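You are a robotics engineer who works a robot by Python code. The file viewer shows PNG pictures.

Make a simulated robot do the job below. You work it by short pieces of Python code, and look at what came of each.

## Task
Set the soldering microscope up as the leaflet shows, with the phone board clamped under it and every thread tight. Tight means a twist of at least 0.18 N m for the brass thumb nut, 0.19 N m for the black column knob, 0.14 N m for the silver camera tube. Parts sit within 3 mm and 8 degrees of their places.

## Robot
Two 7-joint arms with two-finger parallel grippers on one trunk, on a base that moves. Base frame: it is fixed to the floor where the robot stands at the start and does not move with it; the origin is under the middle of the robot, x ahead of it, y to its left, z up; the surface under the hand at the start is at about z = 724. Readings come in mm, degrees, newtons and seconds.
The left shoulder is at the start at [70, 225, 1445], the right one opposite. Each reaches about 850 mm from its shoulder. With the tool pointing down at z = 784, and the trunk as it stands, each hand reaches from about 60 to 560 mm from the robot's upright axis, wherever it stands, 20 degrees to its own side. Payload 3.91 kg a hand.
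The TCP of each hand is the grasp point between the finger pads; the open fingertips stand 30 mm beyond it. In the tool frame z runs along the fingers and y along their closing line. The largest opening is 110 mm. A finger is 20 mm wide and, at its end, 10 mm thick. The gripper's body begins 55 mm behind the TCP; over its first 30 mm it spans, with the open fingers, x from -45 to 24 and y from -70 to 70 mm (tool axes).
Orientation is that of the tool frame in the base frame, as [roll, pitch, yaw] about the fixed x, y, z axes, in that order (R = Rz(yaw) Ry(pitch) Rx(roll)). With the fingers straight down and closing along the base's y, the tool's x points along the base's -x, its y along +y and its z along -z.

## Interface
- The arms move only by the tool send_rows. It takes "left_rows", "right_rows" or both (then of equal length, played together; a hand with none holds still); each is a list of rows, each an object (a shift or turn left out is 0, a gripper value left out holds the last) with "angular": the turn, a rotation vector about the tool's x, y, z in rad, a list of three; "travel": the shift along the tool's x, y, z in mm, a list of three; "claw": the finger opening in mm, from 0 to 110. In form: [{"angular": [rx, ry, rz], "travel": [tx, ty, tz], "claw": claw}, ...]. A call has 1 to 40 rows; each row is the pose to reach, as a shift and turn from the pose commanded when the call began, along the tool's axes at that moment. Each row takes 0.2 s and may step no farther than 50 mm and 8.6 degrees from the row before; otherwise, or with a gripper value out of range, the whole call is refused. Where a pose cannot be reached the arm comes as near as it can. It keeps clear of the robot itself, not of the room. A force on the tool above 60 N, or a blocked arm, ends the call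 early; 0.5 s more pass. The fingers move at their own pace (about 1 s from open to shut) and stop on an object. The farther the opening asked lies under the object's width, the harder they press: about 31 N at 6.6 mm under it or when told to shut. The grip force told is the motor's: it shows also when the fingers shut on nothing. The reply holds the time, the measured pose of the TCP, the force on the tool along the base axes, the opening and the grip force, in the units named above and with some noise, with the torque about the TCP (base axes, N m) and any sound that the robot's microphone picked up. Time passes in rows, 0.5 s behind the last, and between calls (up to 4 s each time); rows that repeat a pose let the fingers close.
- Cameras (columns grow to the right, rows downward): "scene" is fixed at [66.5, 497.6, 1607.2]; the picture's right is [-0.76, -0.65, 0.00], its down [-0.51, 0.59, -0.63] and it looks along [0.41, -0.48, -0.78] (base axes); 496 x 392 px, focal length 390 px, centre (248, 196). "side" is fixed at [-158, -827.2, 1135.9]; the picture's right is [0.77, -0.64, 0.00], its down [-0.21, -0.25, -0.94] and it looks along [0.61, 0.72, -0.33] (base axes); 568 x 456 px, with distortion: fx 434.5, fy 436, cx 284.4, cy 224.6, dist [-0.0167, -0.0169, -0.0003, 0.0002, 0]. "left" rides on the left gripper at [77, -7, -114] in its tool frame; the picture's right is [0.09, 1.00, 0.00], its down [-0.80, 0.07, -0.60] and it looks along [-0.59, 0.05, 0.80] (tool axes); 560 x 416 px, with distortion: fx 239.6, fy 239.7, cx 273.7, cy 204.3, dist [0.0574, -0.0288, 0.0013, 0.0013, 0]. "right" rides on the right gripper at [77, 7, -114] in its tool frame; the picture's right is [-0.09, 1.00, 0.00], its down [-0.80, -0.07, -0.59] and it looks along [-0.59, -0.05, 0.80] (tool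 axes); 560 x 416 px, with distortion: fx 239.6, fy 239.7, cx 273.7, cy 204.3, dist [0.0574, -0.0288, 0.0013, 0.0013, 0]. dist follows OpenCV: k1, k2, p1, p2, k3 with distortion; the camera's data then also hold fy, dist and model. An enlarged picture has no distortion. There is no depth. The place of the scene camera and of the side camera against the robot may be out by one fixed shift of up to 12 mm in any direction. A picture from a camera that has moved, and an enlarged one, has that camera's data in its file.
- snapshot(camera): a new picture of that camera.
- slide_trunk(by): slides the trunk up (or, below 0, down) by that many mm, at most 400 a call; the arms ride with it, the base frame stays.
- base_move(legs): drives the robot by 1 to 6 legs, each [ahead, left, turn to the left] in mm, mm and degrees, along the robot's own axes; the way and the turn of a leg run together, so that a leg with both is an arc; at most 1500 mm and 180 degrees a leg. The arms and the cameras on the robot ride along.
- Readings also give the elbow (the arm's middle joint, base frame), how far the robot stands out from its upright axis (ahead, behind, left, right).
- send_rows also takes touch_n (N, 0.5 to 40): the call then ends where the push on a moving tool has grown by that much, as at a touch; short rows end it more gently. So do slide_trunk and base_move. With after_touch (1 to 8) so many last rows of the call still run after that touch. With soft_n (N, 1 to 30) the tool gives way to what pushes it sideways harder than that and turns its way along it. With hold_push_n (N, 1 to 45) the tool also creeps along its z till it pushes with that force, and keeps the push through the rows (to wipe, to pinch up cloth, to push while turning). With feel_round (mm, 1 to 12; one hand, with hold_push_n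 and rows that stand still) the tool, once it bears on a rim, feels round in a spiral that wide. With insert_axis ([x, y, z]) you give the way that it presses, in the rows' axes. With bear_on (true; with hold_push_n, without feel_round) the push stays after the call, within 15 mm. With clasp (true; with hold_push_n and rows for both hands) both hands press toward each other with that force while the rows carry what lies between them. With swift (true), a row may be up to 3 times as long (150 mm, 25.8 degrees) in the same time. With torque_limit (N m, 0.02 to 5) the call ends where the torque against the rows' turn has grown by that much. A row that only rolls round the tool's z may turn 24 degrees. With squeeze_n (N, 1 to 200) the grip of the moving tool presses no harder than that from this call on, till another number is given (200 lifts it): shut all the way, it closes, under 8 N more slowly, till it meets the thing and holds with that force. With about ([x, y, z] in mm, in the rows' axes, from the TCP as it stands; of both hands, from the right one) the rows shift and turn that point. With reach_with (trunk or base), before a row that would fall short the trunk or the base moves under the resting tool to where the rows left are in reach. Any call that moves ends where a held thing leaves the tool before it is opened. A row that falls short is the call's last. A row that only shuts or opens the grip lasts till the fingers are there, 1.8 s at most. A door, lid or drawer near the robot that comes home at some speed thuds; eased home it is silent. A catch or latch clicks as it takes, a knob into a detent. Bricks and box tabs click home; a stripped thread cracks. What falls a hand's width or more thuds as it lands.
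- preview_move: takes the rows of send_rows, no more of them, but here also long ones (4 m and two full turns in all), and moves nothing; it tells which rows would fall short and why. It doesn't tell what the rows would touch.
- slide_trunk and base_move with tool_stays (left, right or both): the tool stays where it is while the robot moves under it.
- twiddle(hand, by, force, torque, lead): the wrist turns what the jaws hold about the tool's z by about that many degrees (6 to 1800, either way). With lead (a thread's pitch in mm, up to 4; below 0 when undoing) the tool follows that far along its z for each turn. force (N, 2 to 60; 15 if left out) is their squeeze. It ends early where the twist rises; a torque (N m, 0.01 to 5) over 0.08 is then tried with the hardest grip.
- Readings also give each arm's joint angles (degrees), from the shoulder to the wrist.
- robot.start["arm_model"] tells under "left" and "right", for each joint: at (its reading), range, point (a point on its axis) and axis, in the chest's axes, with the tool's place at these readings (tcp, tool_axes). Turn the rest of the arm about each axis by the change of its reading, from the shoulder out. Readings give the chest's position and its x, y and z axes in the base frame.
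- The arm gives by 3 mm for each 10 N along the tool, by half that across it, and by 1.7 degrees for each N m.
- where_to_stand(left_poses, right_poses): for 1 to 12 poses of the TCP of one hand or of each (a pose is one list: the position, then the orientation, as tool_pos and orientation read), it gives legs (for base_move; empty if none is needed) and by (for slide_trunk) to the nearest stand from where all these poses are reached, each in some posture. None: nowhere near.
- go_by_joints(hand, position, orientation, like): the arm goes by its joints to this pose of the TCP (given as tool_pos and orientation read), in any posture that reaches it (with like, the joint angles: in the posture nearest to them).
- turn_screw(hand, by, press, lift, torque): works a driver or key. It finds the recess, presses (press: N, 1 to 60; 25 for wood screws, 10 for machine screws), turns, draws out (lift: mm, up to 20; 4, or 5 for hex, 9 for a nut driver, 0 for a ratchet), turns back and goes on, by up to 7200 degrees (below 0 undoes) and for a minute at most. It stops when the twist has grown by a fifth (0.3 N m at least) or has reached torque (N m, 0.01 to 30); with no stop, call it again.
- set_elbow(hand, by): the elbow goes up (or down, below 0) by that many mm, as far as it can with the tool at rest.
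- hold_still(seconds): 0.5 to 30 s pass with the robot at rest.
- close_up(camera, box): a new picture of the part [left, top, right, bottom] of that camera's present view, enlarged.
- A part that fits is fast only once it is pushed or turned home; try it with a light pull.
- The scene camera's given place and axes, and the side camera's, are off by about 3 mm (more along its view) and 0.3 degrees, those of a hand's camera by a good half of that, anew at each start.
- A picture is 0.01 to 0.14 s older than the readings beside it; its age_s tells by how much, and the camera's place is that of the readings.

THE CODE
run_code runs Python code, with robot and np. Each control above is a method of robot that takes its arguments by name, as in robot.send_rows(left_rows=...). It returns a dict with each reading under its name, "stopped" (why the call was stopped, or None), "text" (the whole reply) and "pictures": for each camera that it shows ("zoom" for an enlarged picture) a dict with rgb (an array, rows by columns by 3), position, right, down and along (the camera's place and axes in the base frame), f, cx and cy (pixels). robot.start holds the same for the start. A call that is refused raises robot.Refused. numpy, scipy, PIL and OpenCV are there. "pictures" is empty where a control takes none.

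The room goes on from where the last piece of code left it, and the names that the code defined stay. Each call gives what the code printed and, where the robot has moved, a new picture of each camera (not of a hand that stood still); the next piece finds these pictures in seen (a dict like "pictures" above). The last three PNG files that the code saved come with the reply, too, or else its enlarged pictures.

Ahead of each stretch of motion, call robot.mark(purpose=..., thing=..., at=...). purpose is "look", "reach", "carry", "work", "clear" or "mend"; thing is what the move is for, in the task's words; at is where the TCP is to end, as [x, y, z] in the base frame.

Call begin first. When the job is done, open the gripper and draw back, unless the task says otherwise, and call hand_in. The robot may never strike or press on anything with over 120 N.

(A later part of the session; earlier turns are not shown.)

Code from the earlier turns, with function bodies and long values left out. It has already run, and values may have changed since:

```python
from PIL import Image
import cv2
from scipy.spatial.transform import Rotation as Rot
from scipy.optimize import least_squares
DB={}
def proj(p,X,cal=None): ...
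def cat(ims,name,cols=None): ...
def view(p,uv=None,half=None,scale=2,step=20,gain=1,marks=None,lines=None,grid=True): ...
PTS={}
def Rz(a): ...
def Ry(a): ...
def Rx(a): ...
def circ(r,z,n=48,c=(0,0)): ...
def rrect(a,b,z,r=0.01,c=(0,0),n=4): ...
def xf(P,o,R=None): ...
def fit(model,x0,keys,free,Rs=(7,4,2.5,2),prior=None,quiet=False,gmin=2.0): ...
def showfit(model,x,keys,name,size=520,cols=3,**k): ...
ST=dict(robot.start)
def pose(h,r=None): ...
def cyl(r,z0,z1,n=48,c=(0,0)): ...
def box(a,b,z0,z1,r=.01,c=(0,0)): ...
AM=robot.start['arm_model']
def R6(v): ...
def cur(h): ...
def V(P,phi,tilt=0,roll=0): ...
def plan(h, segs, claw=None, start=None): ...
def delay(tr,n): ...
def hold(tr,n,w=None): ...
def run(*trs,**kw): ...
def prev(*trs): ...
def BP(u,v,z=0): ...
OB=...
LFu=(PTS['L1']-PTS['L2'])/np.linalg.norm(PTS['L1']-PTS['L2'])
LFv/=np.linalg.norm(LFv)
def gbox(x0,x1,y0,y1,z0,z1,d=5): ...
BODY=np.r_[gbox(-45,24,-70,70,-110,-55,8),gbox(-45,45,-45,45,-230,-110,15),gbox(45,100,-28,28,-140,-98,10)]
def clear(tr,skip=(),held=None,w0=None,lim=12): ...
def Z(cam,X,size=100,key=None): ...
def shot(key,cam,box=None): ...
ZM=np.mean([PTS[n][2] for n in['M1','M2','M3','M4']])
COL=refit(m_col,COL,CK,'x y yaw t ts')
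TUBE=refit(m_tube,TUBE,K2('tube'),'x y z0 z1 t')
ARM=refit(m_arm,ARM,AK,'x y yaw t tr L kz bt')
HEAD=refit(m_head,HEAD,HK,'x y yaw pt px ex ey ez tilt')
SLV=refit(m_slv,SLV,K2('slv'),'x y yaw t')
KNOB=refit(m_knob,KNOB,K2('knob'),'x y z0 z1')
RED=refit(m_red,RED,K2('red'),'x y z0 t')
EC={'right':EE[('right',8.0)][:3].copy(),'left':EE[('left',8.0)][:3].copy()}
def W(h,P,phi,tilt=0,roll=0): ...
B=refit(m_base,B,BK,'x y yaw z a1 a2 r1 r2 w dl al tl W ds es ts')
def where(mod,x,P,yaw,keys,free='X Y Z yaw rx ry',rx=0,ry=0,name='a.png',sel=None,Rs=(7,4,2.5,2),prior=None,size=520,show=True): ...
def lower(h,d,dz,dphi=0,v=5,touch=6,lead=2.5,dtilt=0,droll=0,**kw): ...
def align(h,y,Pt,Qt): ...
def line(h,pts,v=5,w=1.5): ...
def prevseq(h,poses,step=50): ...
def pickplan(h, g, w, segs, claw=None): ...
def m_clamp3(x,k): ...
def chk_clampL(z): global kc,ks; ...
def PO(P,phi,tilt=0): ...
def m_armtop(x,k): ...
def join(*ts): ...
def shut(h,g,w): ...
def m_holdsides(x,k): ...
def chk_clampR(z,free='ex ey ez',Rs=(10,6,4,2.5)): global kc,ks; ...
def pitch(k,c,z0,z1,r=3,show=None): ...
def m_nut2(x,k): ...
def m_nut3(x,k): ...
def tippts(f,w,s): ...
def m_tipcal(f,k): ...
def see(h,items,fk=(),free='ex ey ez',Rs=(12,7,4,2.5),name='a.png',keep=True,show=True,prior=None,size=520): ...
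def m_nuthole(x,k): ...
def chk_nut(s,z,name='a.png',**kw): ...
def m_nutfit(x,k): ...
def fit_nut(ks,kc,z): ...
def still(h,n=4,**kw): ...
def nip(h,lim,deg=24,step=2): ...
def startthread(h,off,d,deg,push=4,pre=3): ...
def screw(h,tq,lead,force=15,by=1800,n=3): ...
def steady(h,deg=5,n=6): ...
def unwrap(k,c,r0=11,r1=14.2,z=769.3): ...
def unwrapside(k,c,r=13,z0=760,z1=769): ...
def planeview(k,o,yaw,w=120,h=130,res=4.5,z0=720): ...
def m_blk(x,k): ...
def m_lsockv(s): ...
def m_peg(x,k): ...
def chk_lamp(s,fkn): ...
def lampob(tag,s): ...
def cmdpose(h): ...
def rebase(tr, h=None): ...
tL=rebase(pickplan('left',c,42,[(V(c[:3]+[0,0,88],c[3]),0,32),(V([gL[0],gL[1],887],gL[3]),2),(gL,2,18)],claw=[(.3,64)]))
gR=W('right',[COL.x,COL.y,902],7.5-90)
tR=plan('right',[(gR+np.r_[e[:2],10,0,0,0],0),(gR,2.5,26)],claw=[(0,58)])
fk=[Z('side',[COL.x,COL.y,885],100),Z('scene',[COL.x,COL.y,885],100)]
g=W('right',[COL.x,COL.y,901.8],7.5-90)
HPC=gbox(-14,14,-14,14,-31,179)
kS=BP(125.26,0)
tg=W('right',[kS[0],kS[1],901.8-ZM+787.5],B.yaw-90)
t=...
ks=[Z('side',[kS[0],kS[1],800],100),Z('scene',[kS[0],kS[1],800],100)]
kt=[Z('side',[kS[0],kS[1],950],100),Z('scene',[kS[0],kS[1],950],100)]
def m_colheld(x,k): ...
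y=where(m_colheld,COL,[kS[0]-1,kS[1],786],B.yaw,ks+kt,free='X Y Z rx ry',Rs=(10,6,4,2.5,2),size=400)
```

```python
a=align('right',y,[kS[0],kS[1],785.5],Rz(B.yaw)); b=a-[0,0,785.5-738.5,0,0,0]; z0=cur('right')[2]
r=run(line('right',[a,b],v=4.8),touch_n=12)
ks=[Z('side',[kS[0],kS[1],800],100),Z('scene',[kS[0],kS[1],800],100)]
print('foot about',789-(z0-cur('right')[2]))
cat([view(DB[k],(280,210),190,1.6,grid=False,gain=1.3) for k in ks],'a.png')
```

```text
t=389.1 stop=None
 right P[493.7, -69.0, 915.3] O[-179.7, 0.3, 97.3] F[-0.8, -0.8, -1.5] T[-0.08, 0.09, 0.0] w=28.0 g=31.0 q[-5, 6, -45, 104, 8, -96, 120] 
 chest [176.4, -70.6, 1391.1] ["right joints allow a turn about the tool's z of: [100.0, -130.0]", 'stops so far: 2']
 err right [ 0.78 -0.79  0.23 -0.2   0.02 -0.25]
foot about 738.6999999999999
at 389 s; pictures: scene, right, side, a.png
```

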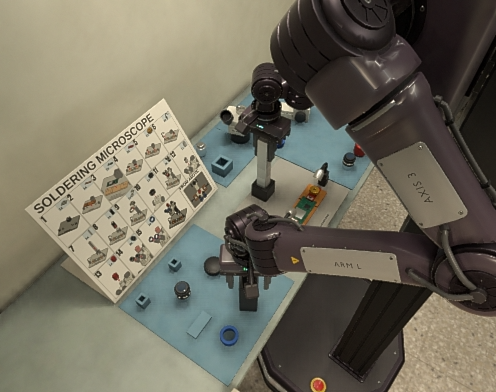

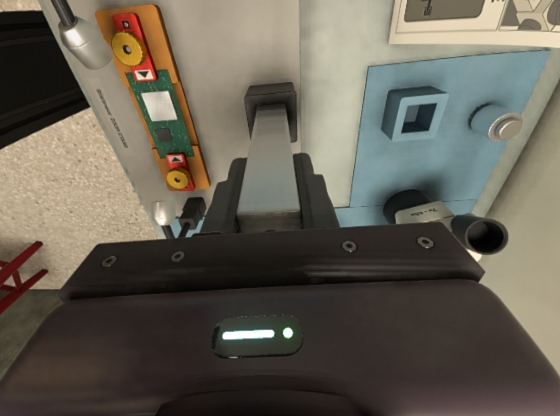

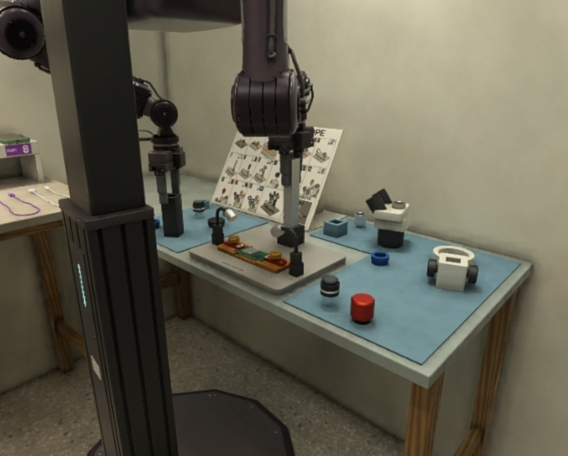

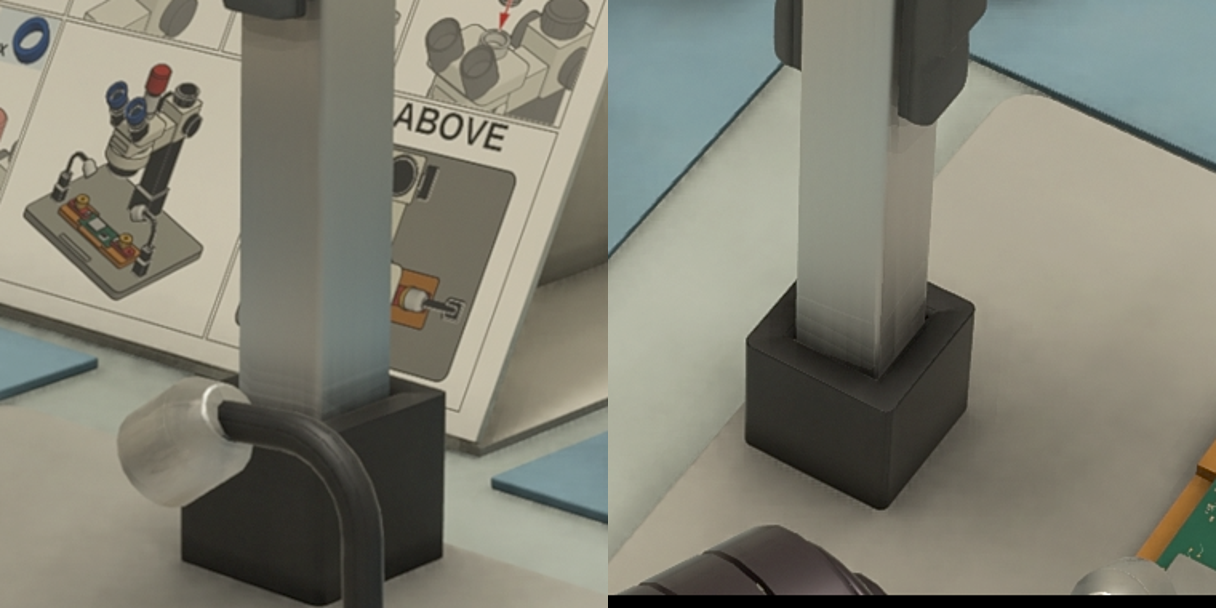

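```python
import inspect
a=shot('s0','scene'); b=shot('d0','side'); c=shot('l0','left'); d=shot('r0','right')
cat([view(a,scale=1.6,grid=False,gain=1.3),view(b,scale=1.4,grid=False,gain=1.3),view(c,scale=1.4,grid=False,gain=1.3),view(d,scale=1.4,grid=False,gain=1.3)],'a.png',2)
print([k for k in DB.keys() if 'leaf' in k.lower() or 'lf' in k.lower()])
import os; print([f for f in os.listdir('.') if f.endswith('png')])
```

```text
['leaf1']
['a.png', 'c.png', 'b.png']
at 389 s; pictures: a.png
```

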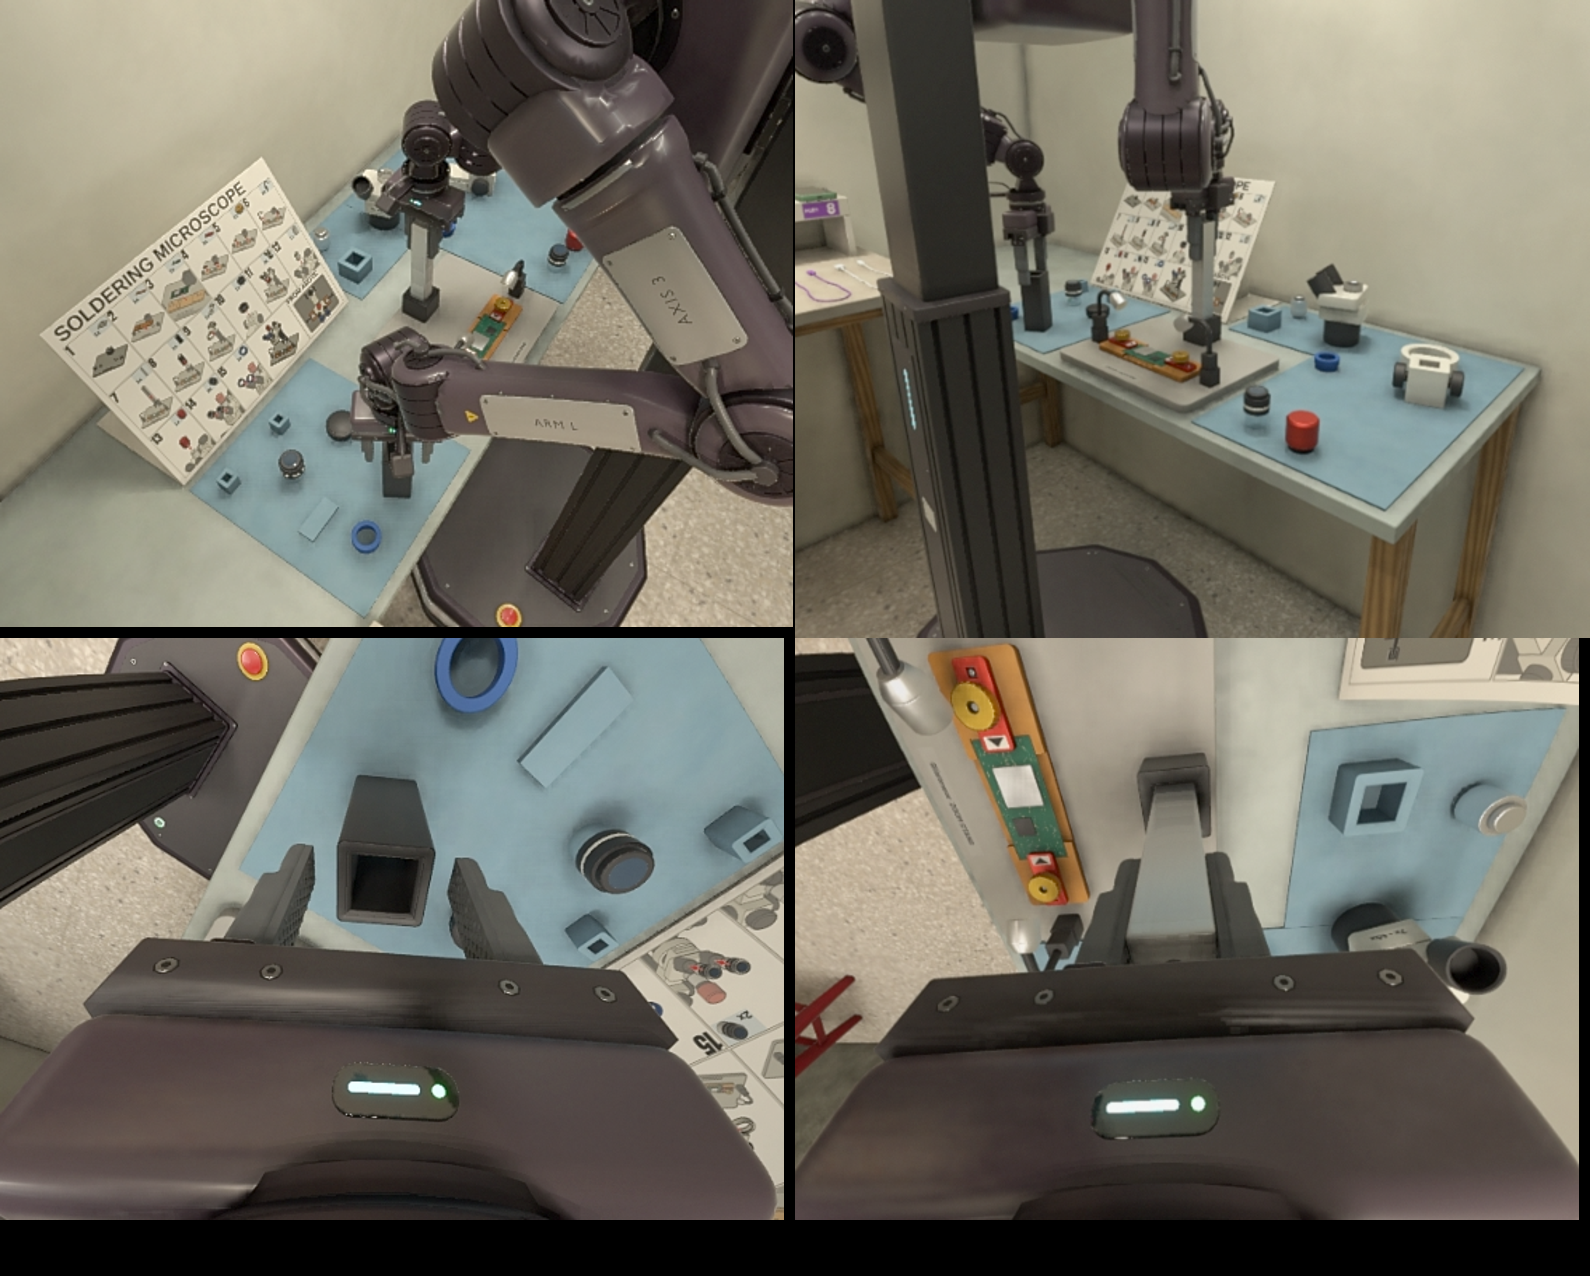

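```python
def leafview(k,a0,a1,b0,b1,res=6):
    p=DB[k];aa=np.arange(a0,a1,1/res);bb=np.arange(b0,b1,1/res)
    X=PTS['L2']+aa[None,:,None]*LFu+bb[::-1][:,None,None]*LFv
    uv=proj(p,X).astype(np.float32)
    return Image.fromarray(cv2.remap(np.asarray(p['rgb']).astype(np.uint8),uv[...,0],uv[...,1],cv2.INTER_CUBIC))
print(PTS['L2'],LFu,LFv)
ims=[]
for j,b in enumerate((125,45)):
  for i,a in enumerate((70,200,335)):
    k=Z('scene',PTS['L2']+a*LFu+b*LFv,170); ims.append(leafview(k,a-70,a+70,b-45,b+45,4))
cat(ims,'a.png',3)
```

```text
[611.22   3.88 731.02] [-0.14  0.99  0.  ] [0.49 0.07 0.87]
at 389 s; pictures: a.png
```

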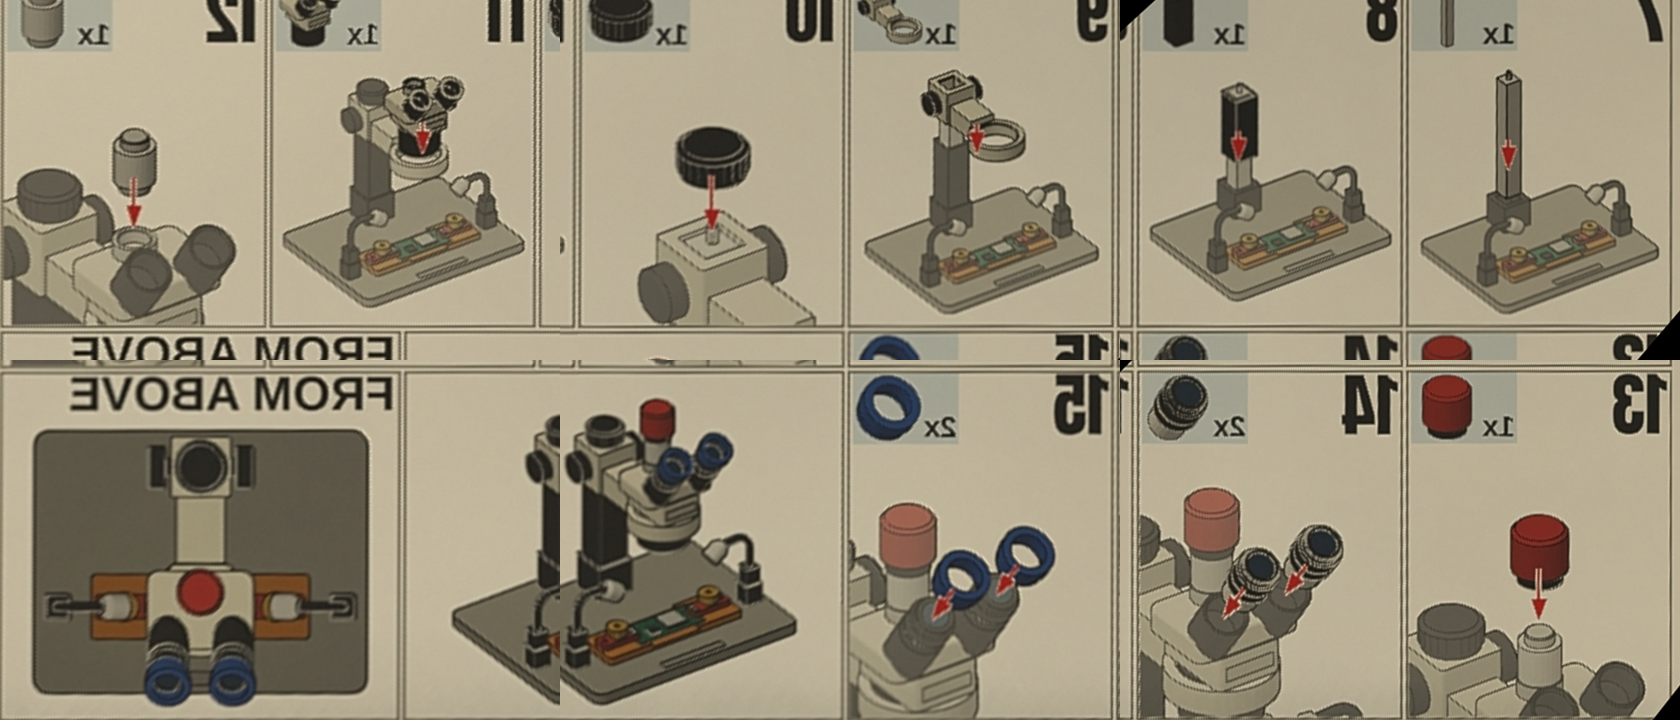

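```python
robot.mark(purpose='work',thing='column',at=[493.5,-69,912.5])
r=lower('right',[0,0],6,v=1.5,touch=12,lead=1.5)
k1=Z('left',[SLV.x,SLV.y,815],150)
def m_slvtop(x,k):
    T=lambda P:xf(P,[x.x,x.y,0],x.yaw)
    return [('hull',T(box(x.W,x.W,ZM,x.t,2))),('loop',T(rrect(x.W,x.W,x.t,2)))]
y=see('left',[(m_slvtop,SLV,[k1])])
print(SLV.x,SLV.y,SLV.yaw-90,SLV.t)
```

```text
t=390.6 stop=stopped in row 4 (right hand): the force on the tool changed by as much as was asked; the commanded pose now lies on the row's line, as far along as the tool got
 right P[493.4, -68.6, 915.3] O[-179.8, 0.4, 97.3] F[-0.4, -0.4, -1.7] T[-0.02, 0.07, 0.02] w=28.0 g=30.5 q[-5, 6, -45, 104, 8, -96, 120] 
 chest [176.9, -70.6, 1390.8] ["right joints allow a turn about the tool's z of: [100.0, -130.0]", 'stops so far: 2', "stopped in row 4 (right hand): the force on the tool changed by as much as was asked; the commanded pose now lies on the row's line, as far along as the tool got"]
 err right [-0.3  0.4  6.   0.   0.1  0.1]
ex=0.00(0.04) ey=-0.81(0.04) ez=-0.61(0.08) | n 488 med 0.40
true tool [311.5  205.39 850.39] phi -50.90
312.2568133233446 203.7897765767732 -50.64433168127198 833.7352858675666
at 391 s; pictures: scene, side, a.png
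```

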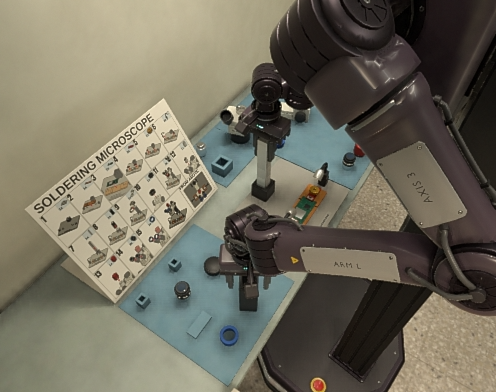

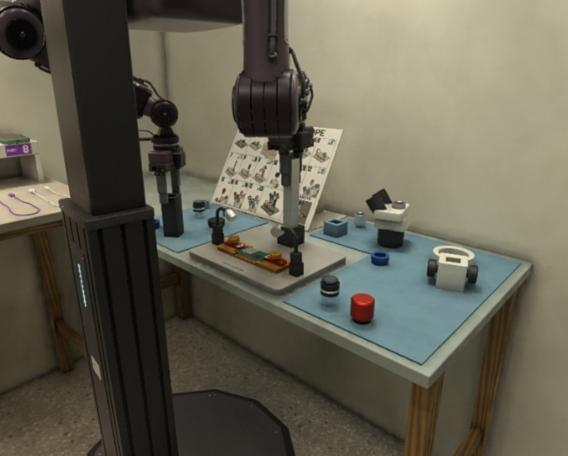

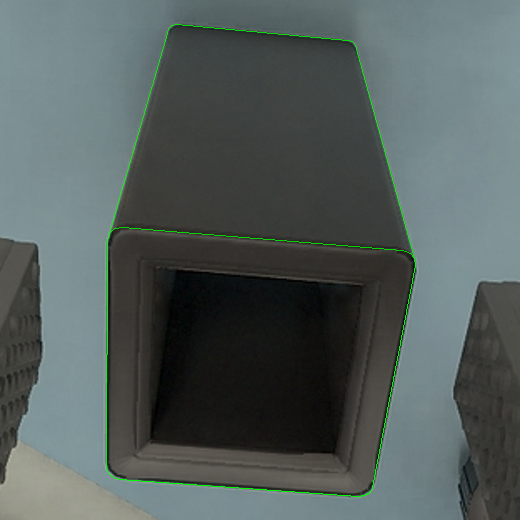

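```python
r=still('right',7,hold_push_n=22); print(r['text'][-600:])
```

```text
t=392.2 stop=None
 right P[493.5, -67.8, 915.6] O[-180.0, 0.4, 97.4] F[-1.3, -3.8, 16.6] T[-0.35, 0.08, 0.0] w=28.0 g=30.7 q[-5, 6, -45, 104, 8, -96, 120] 
 chest [174.6, -71.4, 1390.7] ["right joints allow a turn about the tool's z of: [100.0, -130.0]", 'stops so far: 2']
 err right [0.1 0.8 0.3 0.1 0.  0.2]
, 0.4, 97.4]
right_force: [-1.3, -3.8, 16.6]
right_mean force: [-1.77, -2.88, 15.2]
right_torque: [-0.35, 0.08, 0.0]
right_grip_width: 28.0
right_gripper_force: 30.7
right_joint angles: [-4.9, 6.5, -45.2, 103.5, 8.1, -95.8, 120.2]
right_elbow: [232.1, -319.3, 1090.8]
right joints allow a turn about the tool's z of: [100.0, -130.0]
trunk travel left (down, up): [-886.0, 54.0]
robot x, y, heading: [175.1, -69.6, -0.0]
stands out: [376.0, 265.0, 359.0, 313.0]
chest position: [174.6, -71.4, 1390.7]
chest axes: [[1.0, 0.0016, 0.0004], [-0.0016, 1.0, -0.0003], [-0.0004, 0.0003, 1.0]]
stops so far: 2
at 392 s; pictures: scene, side
```

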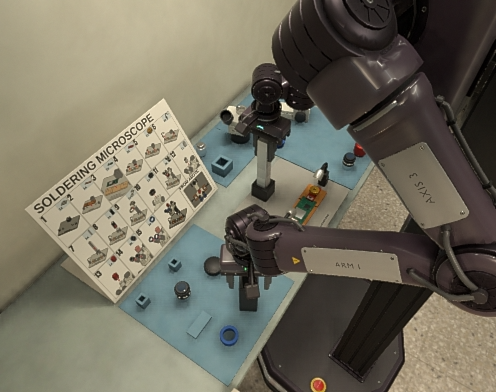

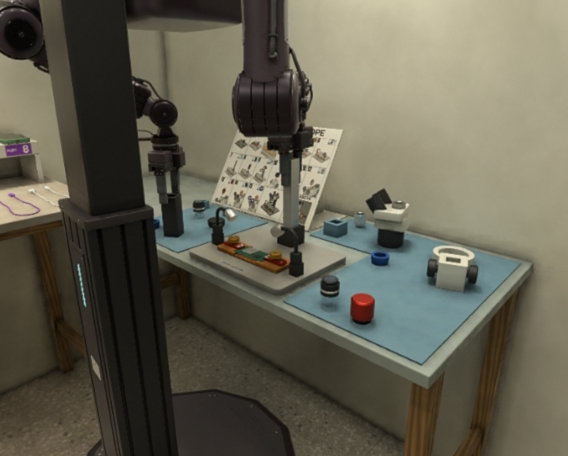

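```python
am=robot.start['arm_model']; 
for j in am['right']['joints'] if 'joints' in am['right'] else []: print(j)
if 'joints' not in am['right']: print(am['right'])
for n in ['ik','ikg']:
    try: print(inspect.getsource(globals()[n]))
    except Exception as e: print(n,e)
print(type(fk))
print(np.round([BODY.min(0),BODY.max(0)]))
```

```text
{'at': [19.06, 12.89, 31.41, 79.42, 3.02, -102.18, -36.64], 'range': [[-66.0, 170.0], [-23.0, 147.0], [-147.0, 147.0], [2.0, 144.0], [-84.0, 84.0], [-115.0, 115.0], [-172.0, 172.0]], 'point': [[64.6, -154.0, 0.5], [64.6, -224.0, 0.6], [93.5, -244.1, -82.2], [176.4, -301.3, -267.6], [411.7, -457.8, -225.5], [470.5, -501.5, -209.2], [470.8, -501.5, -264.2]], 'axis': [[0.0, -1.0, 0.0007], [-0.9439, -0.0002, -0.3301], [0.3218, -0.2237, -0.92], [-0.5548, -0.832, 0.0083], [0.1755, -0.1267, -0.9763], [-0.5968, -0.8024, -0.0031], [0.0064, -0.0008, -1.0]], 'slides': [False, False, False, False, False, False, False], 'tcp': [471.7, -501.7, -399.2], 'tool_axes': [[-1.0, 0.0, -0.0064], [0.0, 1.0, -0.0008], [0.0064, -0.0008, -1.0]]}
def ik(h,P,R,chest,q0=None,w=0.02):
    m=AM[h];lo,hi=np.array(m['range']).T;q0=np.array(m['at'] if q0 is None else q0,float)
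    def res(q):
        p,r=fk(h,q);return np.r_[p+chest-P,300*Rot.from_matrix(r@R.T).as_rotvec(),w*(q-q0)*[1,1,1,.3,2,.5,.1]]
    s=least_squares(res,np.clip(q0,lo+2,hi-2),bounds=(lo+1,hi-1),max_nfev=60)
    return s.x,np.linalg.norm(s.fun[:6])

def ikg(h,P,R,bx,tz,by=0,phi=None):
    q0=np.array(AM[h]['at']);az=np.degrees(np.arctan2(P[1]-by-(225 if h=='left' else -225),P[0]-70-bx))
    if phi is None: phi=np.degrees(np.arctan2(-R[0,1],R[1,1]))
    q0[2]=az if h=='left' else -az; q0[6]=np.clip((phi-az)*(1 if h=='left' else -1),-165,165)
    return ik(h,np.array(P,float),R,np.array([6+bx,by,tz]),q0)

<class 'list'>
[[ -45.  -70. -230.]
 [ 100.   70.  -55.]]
at 392 s; pictures: none, as the robot has not moved
```

```python
def FK(h,q,full=False):
    m=AM[h];R=np.eye(3);t=np.zeros(3);J=[]
    for a,p,d in zip(m['axis'],m['point'],np.array(q)-m['at']):
        a=np.array(a);p=np.array(p);J.append(R@p+t)
        Q=Rot.from_rotvec(a/np.linalg.norm(a)*np.radians(d)).as_matrix(); t=t+R@(p-Q@p); R=R@Q
    P=R@np.array(m['tcp'])+t; Rt=R@np.array(m['tool_axes']).T
    return (P,Rt,np.array(J)) if full else (P,Rt)
for h in('left','right'):
    P,R=FK(h,ST[h+'_joint angles']); print(P+ST['chest position']-pose(h)[0],np.degrees(Rot.from_matrix(R@pose(h)[1].T).as_rotvec()))
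def IK(h,v,chest=None,q0=None,w=0.02):
    chest=np.array(ST['chest position'] if chest is None else chest,float);m=AM[h];lo,hi=np.array(m['range']).T;P=v[:3];R=R6(v)
    if q0 is None:
        q0=np.array(m['at']);az=np.degrees(np.arctan2(P[1]-chest[1]-(225 if h=='left' else -225),P[0]-64-chest[0]))
        q0[2]=az if h=='left' else -az; q0[6]=np.clip((v[3]-az)*(1 if h=='left' else -1),-165,165)
    q0=np.array(q0,float)
    def res(q):
        p,r=FK(h,q);return np.r_[p+chest-P,300*Rot.from_matrix(r@R.T).as_rotvec(),w*(q-q0)*[1,1,1,.3,2,.5,.1]]
    s=least_squares(res,np.clip(q0,lo+2,hi-2),bounds=(lo+1,hi-1),max_nfev=80)
    return np.round(s.x).astype(int).tolist(),round(float(np.linalg.norm(s.fun[:6])),1)
kS=BP(125.26,0,0)
gA=xf([50,0,0],[ARM.x,ARM.y,760],ARM.yaw)
for tz in(1391,1445):
    ch=[176,-70,tz]; print('trunk',tz)
    for ph in(-82.6,7.4):
        for z in(1090,909): print(' sleeve L',ph,z,IK('left',V([kS[0],kS[1],z],ph),ch))
    print(' arm pick',IK('right',V(gA,-152),ch),IK('right',V(gA,28),ch))
    print(' arm place',IK('right',V(BP(75,0,1005),7.4),ch),IK('right',V(BP(75,0,930),7.4),ch),IK('right',V(BP(75,0,1005),-172.6),ch))
    print(' knob pick',IK('left',V([KNOB.x,KNOB.y,757],0),ch),'place',IK('left',V([kS[0],kS[1],1000],-42),ch))
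    print(' head pick',IK('right',V([HEAD.x,HEAD.y,820],-66.7),ch),'place',IK('right',V(BP(0,0,1020),7.4),ch),IK('right',V(BP(0,0,964),7.4),ch))
    print(' tube pick',IK('right',V([TUBE.x,TUBE.y,770],0),ch),IK('left',V([TUBE.x,TUBE.y,770],0),ch),'place',IK('right',V(BP(13,0,1030),60),ch),IK('left',V(BP(13,0,1030),-60),ch))
    print(' red pick',IK('right',V([RED.x,RED.y,765],0),ch),'place',IK('right',V(BP(13,0,1070),7),ch))
```

```text
[-3.8  -0.59  1.06] [ 0.02 -0.18 -0.27]
[-5.17  0.36  1.07] [-0.04 -0.14 -0.1 ]
trunk 1391
 sleeve L -82.6 1090 ([-4, 3, -42, 124, 0, -114, -41], 40.5)
 sleeve L -82.6 909 ([-6, 5, -41, 103, -2, -94, -39], 0.0)
 sleeve L 7.4 1090 ([-4, 3, -42, 124, 0, -114, 49], 40.5)
 sleeve L 7.4 909 ([-6, 5, -41, 103, -2, -94, 51], 0.0)
 arm pick ([18, 4, 15, 48, 2, -66, 134], 0.0) ([18, 4, 15, 48, 2, -66, -46], 0.0)
 arm place ([-8, 11, -49, 122, 5, -109, 37], 0.0) ([-10, 12, -48, 113, 4, -97, 37], 0.0) ([20, 20, -81, 115, 83, -114, 171], 36.4)
 knob pick ([-27, -3, 9, 92, -3, -65, -7], 0.0) place ([-5, 3, -41, 115, -1, -109, 1], 0.0)
 head pick ([20, -4, -9, 55, 2, -76, 75], 0.0) place ([-10, 22, -60, 133, 6, -110, 49], 0.0) ([-13, 23, -58, 126, 5, -100, 49], 0.0)
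 tube pick ([45, -17, -16, 7, 0, -52, 23], 34.6) ([45, -18, -17, 7, 0, -52, 24], 37.3) place ([-9, 19, -58, 133, 6, -112, -6], 0.0) ([-8, 13, -58, 129, -1, -113, 0], 0.0)
 red pick ([-25, -22, 36, 97, 3, -64, -44], 0.0) place ([-12, 18, -55, 138, 0, -114, 49], 18.3)
trunk 1445
 sleeve L -82.6 1090 ([-3, 3, -42, 118, 0, -114, -41], 4.8)
 sleeve L -82.6 909 ([-6, 5, -41, 93, -3, -86, -38], 0.0)
 sleeve L 7.4 1090 ([-3, 3, -42, 119, 0, -114, 49], 4.8)
 sleeve L 7.4 909 ([-6, 5, -41, 93, -3, -86, 52], 0.0)
 arm pick ([32, 8, 14, 15, 2, -48, 134], 0.0) ([32, 8, 14, 15, 2, -48, -46], 0.0)
 arm place ([-10, 12, -48, 116, 5, -100, 37], 0.0) ([-11, 11, -47, 104, 3, -88, 37], 0.0) ([17, 17, -81, 107, 83, -111, 171], 8.3)
 knob pick ([-22, -2, 8, 79, -2, -57, -7], 0.0) place ([-6, 5, -41, 108, -2, -100, 1], 0.0)
 head pick ([27, -5, -8, 36, 2, -63, 75], 0.0) place ([-13, 23, -58, 126, 5, -100, 49], 0.0) ([-14, 23, -57, 117, 4, -91, 48], 0.0)
 tube pick ([41, -16, -17, 7, 0, -46, 23], 66.5) ([41, -17, -18, 7, 0, -46, 24], 69.1) place ([-12, 21, -57, 126, 5, -102, -6], 0.0) ([-10, 16, -58, 122, -1, -104, 0], 0.0)
 red pick ([-20, -20, 40, 84, 3, -57, -47], 0.0) place ([-10, 20, -57, 131, 6, -109, 47], 0.0)
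at 392 s; pictures: none, as the robot has not moved
```

```python
for ph in(-82.6,7.4):
  for tl in(0,10):
    print(ph,tl,IK('left',V([kS[0],kS[1],1092],ph,tl),[176,-70,1445]))
    prevseq('left',[V([312,204,880],-50.6,tl),V([440,130,930],(ph-50.6)/2,tl),V([492,-5,1038],ph,tl),V([kS[0],kS[1],1038],ph,tl),V([kS[0],kS[1],855],ph,tl)])
prevseq('right',[V([495,-130,925],-82.7),V(gA+[0,0,80],-152),V(gA,-152),V(gA+[0,0,80],-152),V([480,-250,950],-70),V(BP(75,0,1005-54),7.4),V(BP(75,0,930-54),7.4)])
```

```text
-82.6 0 ([-3, 3, -42, 119, 0, -114, -41], 6.1)
5 rows: left hand would fall short: row 3, 4, 5 (row 3: the arm would meet the robot's body; short by 31.0 mm and 3.0 degrees; the last pose is in reach with the trunk moved by -350.0 mm; with reach_with the robot looks for a place from which the rows are in reach)
-82.6 10 ([-11, -2, -35, 123, 0, -108, -49], 0.0)
5 rows: left hand would fall short: row 3, 4, 5 (row 3: the arm would meet the other arm; short by 21.0 mm and 2.0 degrees; the last pose is in reach with the trunk moved by -350.0 mm; with reach_with the robot looks for a place from which the rows are in reach)
7.4 0 ([-3, 3, -42, 119, 0, -114, 49], 6.1)
5 rows: left hand would fall short: row 3, 4, 5 (row 3: the arm would meet the other arm; short by 49.0 mm and 8.0 degrees; the last pose is in reach with the trunk moved by -350.0 mm; with reach_with the robot looks for a place from which the rows are in reach)
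7.4 10 ([1, 10, -49, 122, -3, -109, 60], 0.0)
5 rows: left hand would fall short: row 3, 4, 5 (row 3: the arm would meet the other arm; short by 49.0 mm and 7.0 degrees; the last pose is in reach with the trunk moved by -350.0 mm; with reach_with the robot looks for a place from which the rows are in reach)
10 rows: every row is in reach
at 392 s; pictures: scene, side
```

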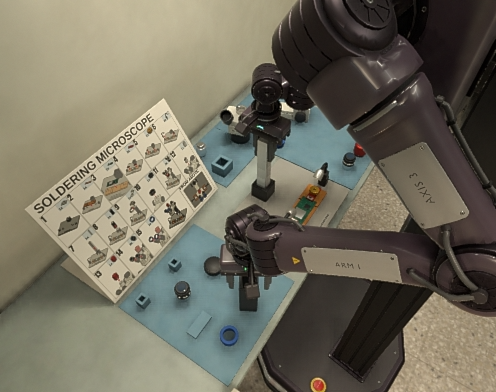

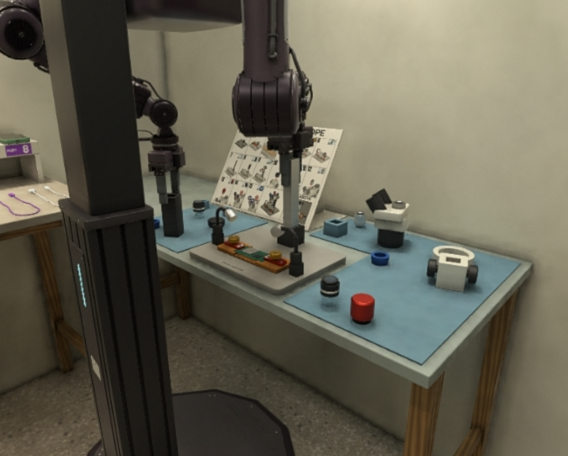

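```python
OB['col']=(kS[0],kS[1],B.yaw,28,28,700,946.5,1); OB['colstud']=(kS[0],kS[1],0,8,8,900,960.5,4)
c=cur('right'); phA=ARM.yaw-180
t=plan('right',[(c+np.r_[Rz(B.yaw)@[0,-70,14],0,0,0],0,35),(V([gA[0]-10,gA[1]+10,900],phA),2.6),(W('right',gA+[0,0,42],phA),3.5)])
t=delay(t,3); t['W'][0]=66
clear(t); prev(rebase(t))
```

```text
clear right 18 rows {'col': (8.4, 1), 'colstud': (10.1, 3)}
18 rows: every row is in reach
at 392 s; pictures: scene, side
```

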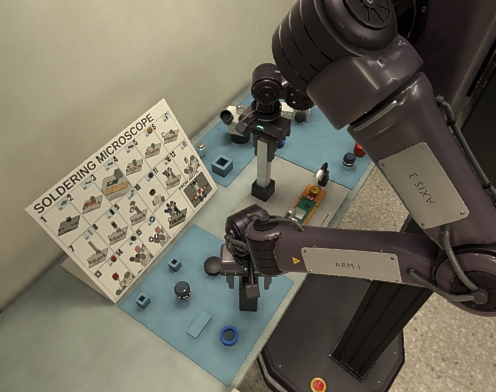

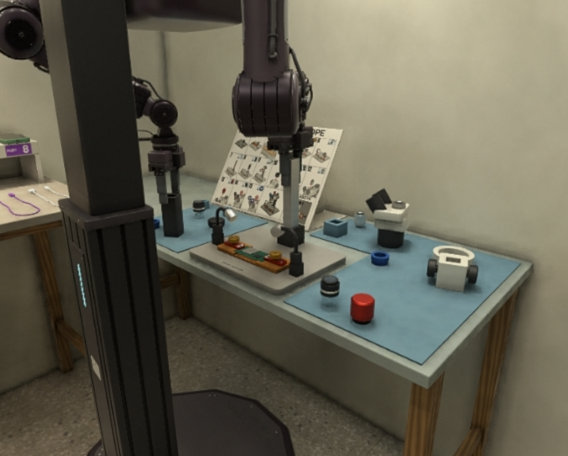

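```python
r=robot.snapshot(camera='right'); print(r['text'][:900])
```

```text
taken
at 392 s; pictures: none, as the robot has not moved
```

```python
robot.mark(purpose='reach',thing='focus arm',at=[float(v) for v in t['X'][-1,:3]])
r=run(rebase(t))
kr=Z('right',xf([70,0,0],[ARM.x,ARM.y,750],ARM.yaw),260)
ks=Z('scene',[kS[0],kS[1],870],260); kd=Z('side',[kS[0],kS[1],860],300); ks2=Z('scene',[kS[0],kS[1],945],100); kd2=Z('side',[kS[0],kS[1],930],100)
def m_col2(x,k):
    T=lambda P:xf(P,[x.x,x.y,750],Rz(x.yaw)@Ry(x.ry)@Rx(x.rx))
    return [('hull',T(box(x.w,x.w,0,x.t-750,1)),lambda X,q,p:X[:,2]>800),('loop',T(rrect(x.w-1,x.w-1,x.t-750,1))),('hull',T(cyl(x.r,x.t-750,x.ts-750)),lambda X,q,p:X[:,2]>x.t+2)]
C2=fit(m_col2,dict(x=kS[0],y=kS[1],yaw=B.yaw,rx=0,ry=0,w=27.9,t=946,r=3.7,ts=959.6),[ks,kd,ks2,kd2],'x y yaw rx ry t ts',prior=dict(x=1,y=1,yaw=1,rx=.5,ry=.5))
showfit(m_col2,C2,[ks,kd,ks2,kd2],'b.png',520,2)
print(xf([0,0,C2.t-750],[C2.x,C2.y,750],Rz(C2.yaw)@Ry(C2.ry)@Rx(C2.rx)),kS)
cat([view(DB[kr],scale=2,grid=False,gain=1.2)],'a.png')
```

```text
t=396.3 stop=None
 right P[660.2, -408.6, 800.5] O[-179.9, 0.3, 28.2] F[-0.5, 0.4, -0.6] T[-0.01, -0.02, 0.01] w=66.2 g=0.0 q[15, -1, 17, 61, 18, -74, 118] 
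 chest [177.1, -71.2, 1391.8] ["right joints allow a turn about the tool's z of: [180.0, -360.0]", 'stops so far: 2']
 err right [-1.09 -2.12 -2.1   0.23  0.3  -0.1 ]
x=492.32(0.08) y=-69.24(0.09) yaw=8.08(0.23) rx=0.03(0.03) ry=-0.01(0.03) t=947.31(0.05) ts=960.14(0.22) | n 1040 med 0.27
[492.29 -69.34 947.31] [492.07 -69.26   0.  ]
at 396 s; pictures: scene, right, side, b.png, a.png
```

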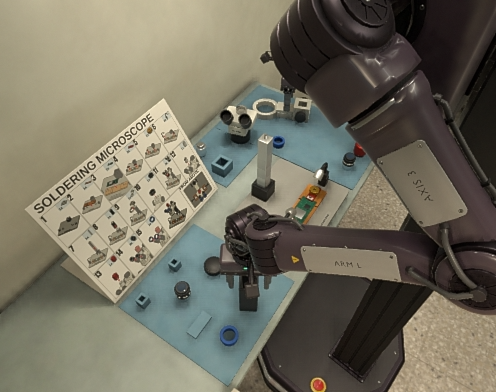

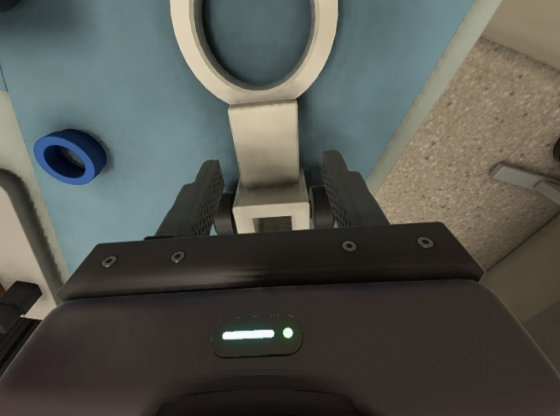

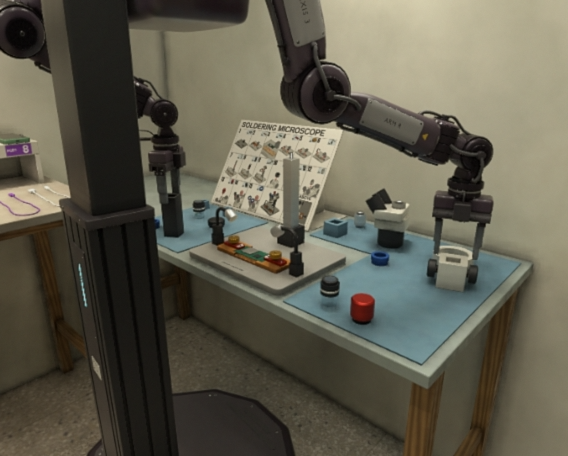

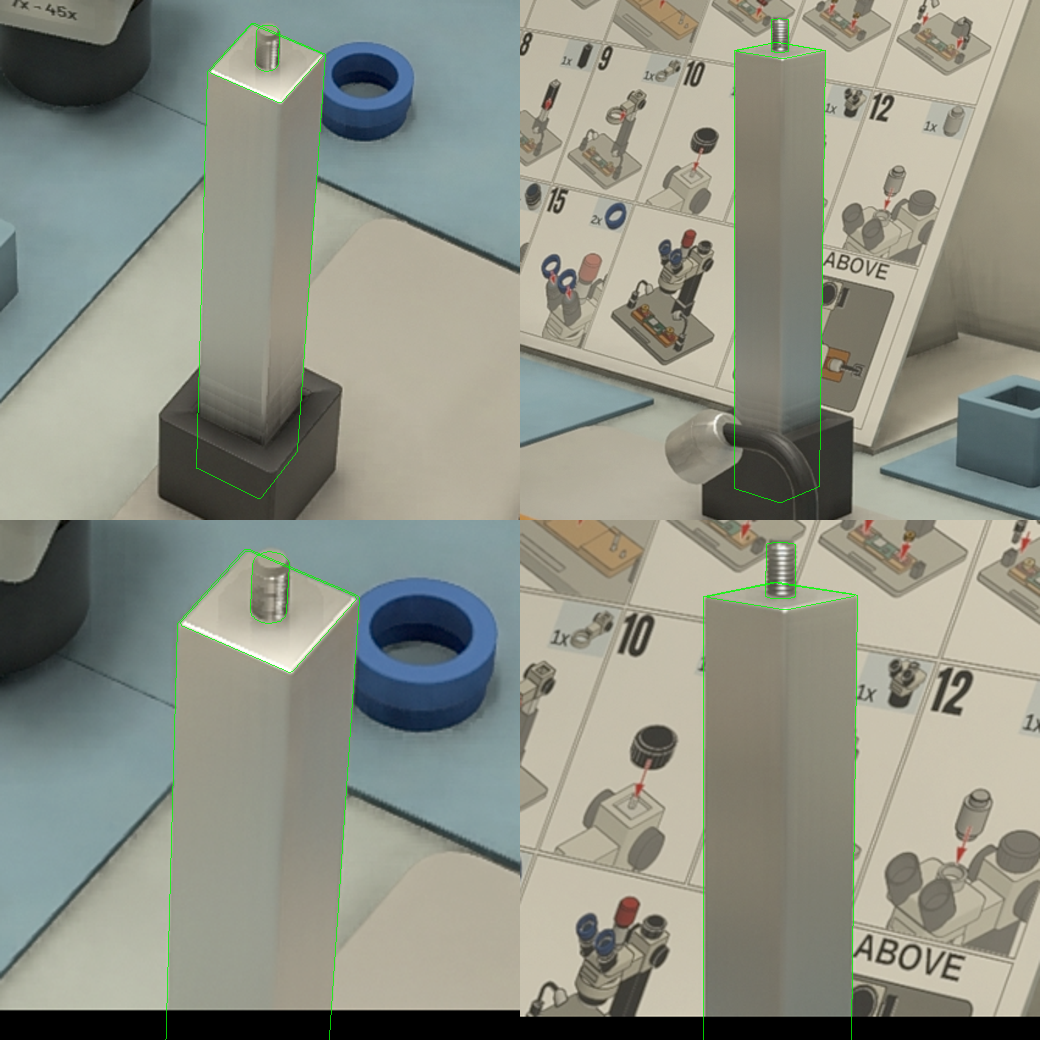

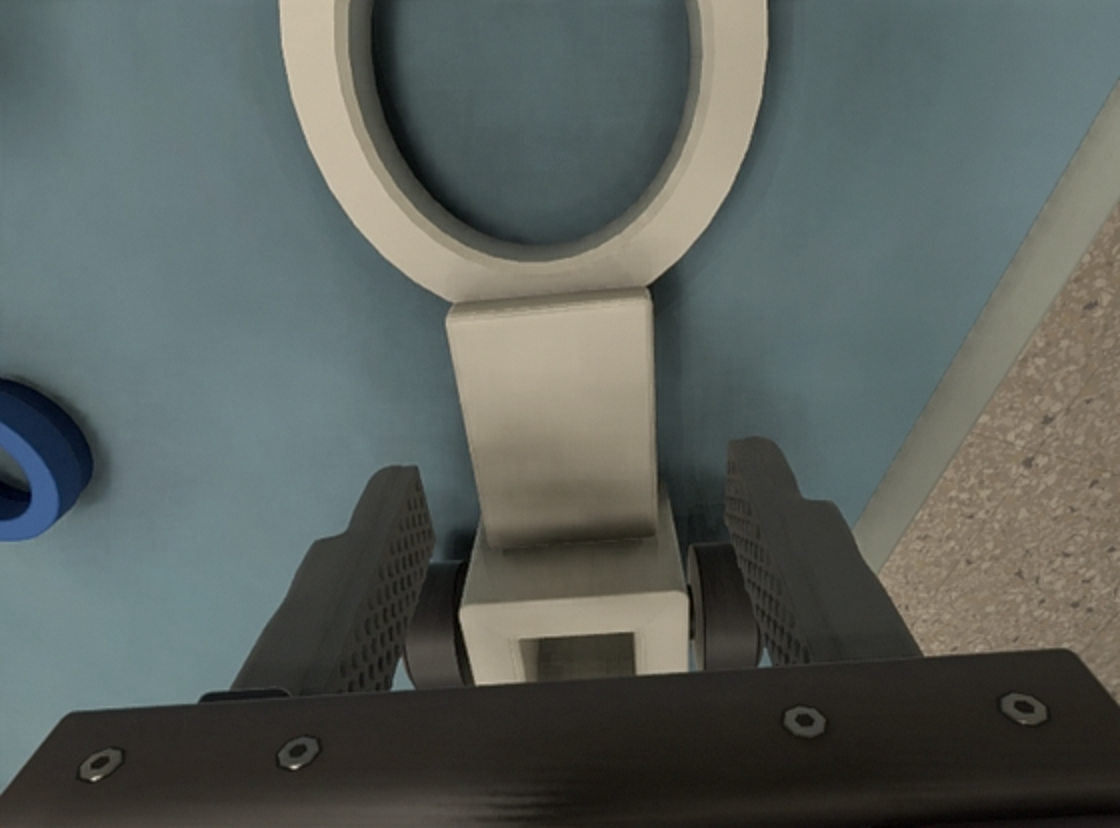

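```python
CT=np.array([492.29,-69.32,947.3]); OB['col']=(CT[0],CT[1],B.yaw,28,28,700,947.5,1); OB['colstud']=(CT[0],CT[1],0,8,8,900,961,4)
def m_arm2(x,k):
    T=lambda P:xf(P,[x.x,x.y,0],x.yaw); S=[]
    S.append(('loop',T(rrect(x.W,x.W,x.t,2)),lambda X,q,p:((X-[x.x,x.y,0])@Rz(x.yaw))[:,0]>8))
    S.append(('loop',T(circ(x.R,x.tr,64,(x.L,0))),lambda X,q,p:((X-[x.x,x.y,0])@Rz(x.yaw))[:,0]>92))
    S.append(('loop',T(rrect(x.bl,x.bw,x.bt,1,(x.W/2+x.bl/2,0))),lambda X,q,p:((X-[x.x,x.y,0])@Rz(x.yaw))[:,0]>30))
    return S
print({k:round(v,2) for k,v in ARM.items() if k!='_M'})
P=pose('right')[0]; f1=Z('side',P+[0,0,-25],130); f2=Z('scene',P+[0,0,-25],130)
y=see('right',[(m_arm2,ARM,[kr])],fk=[f1,f2],free='ex ey ez rz')
for ph in(-82.6,7.4):
  for tl in(0,10):
    print(ph,tl)
    prevseq('left',[V([312,204,880],-50.6,tl),V([440,130,930],(ph-50.6)/2,tl),V([492,-5,1038],ph,tl),V([kS[0],kS[1],1038],ph,tl),V([kS[0],kS[1],855],ph,tl)])
```

```text
{'x': 616.84, 'y': -430.13, 'yaw': 27.97, 'W': 54.15, 't': 779.19, 'w': 28.27, 'R': 45.18, 'r': 33.28, 'tr': 744.93, 'L': 125.27, 'kr': 18.73, 'k0': 32.07, 'k1': 47.8, 'kz': 753.17, 'bl': 58.89, 'bw': 43.51, 'bt': 756.38}
ex=1.17(0.11) ey=-1.05(0.08) ez=-1.42(0.12) | n 133 med 0.53
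ex=1.22(0.05) ey=-1.11(0.04) ez=-1.45(0.07) rz=-0.09(0.04) | n 400 med 0.28
true tool [ 661.42 -409.71  799.05] phi -151.89
-82.6 0
5 rows: every row is in reach
-82.6 10
5 rows: every row is in reach
7.4 0
5 rows: every row is in reach
7.4 10
5 rows: every row is in reach
at 396 s; pictures: scene, side, a.png
```

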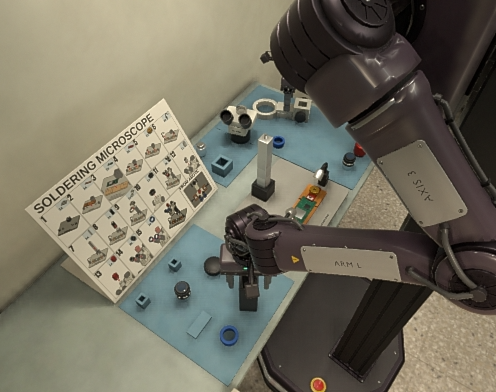

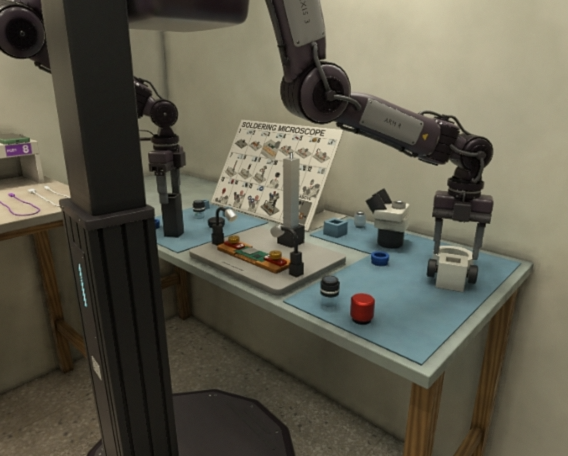

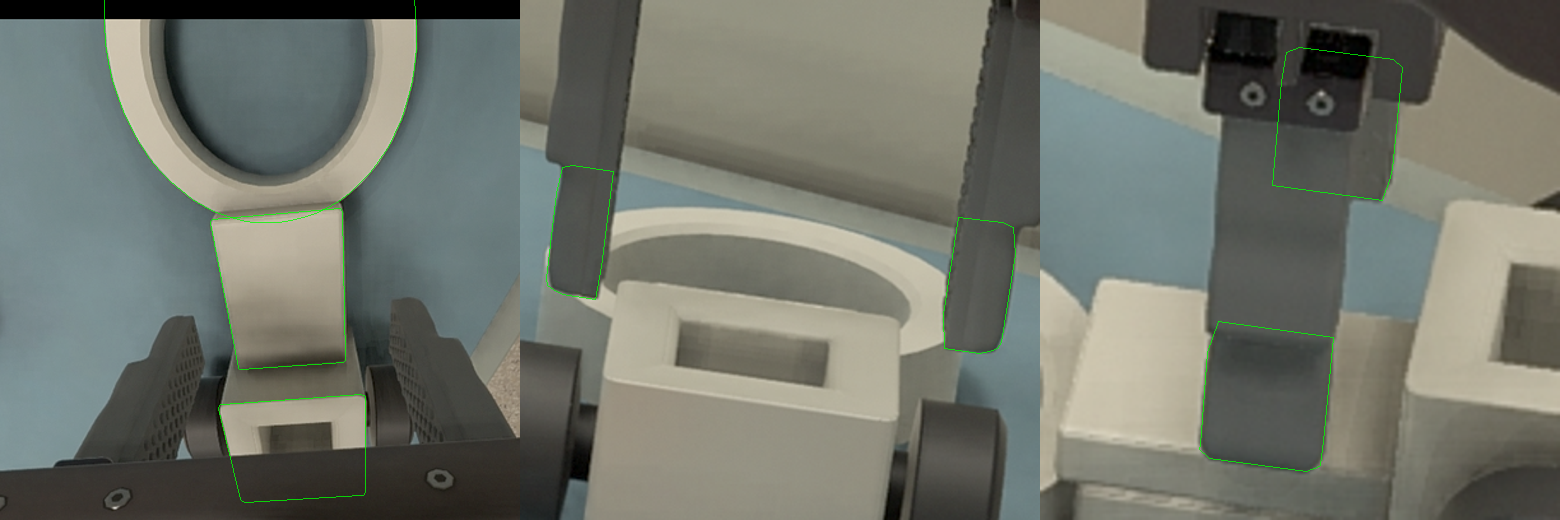

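```python
gA=xf([44,0,0],[ARM.x,ARM.y,759.5],ARM.yaw)
gR=W('right',gA,phA+0.09); gL=W('left',[SLV.x,SLV.y,SLV.t+16],SLV.yaw-90)
tR=plan('right',[(gR,0,16)]); tR=hold(tR,1); tR=hold(tR,1,30)
n=len(tR['W']); tL=plan('left',[(gL,0,2)]); tL=hold(tL,n-1-len(tL['W'])); tL=hold(tL,1,28)
print(tR['W'],tL['W']); clear(tR,skip=('armR',)); prev(tL,tR)
robot.mark(purpose='reach',thing='sleeve and focus arm',at=[float(v) for v in gR[:3]])
r=run(tL,tR)
G_slv=pose('left'); G_arm=pose('right')
```

```text
[None, None, None, None, None, None, 30] [None, None, None, None, None, None, 28]
clear right 7 rows {'armB': (5.6, 5), 'table': (8.0, 5)}
7 rows: every row is in reach
t=399.0 stop=None
 left P[313.9, 204.0, 850.2] O[-179.7, 0.2, 129.5] F[-0.3, -1.7, 1.9] T[-0.03, 0.03, 0.02] w=41.4 g=31.0 q[-56, 0, 15, 121, -28, -62, -33]
 right P[654.4, -407.1, 761.6] O[-179.9, -0.2, 28.2] F[2.2, -0.7, 0.5] T[-0.04, 0.3, 0.08] w=44.0 g=30.7 q[17, -1, 20, 52, 16, -66, 118] 
 chest [177.2, -71.4, 1391.9] ["left joints allow a turn about the tool's z of: [210.0, -30.0]", "right joints allow a turn about the tool's z of: [170.0, -360.0]", 'stops so far: 2']
 err left [ 1.64 -0.6  -0.15  0.14  0.2  -0.3 ]
 err right [-0.08  1.28  0.65  0.14 -0.2  -0.1 ]
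at 399 s; pictures: scene, right, left, side
```

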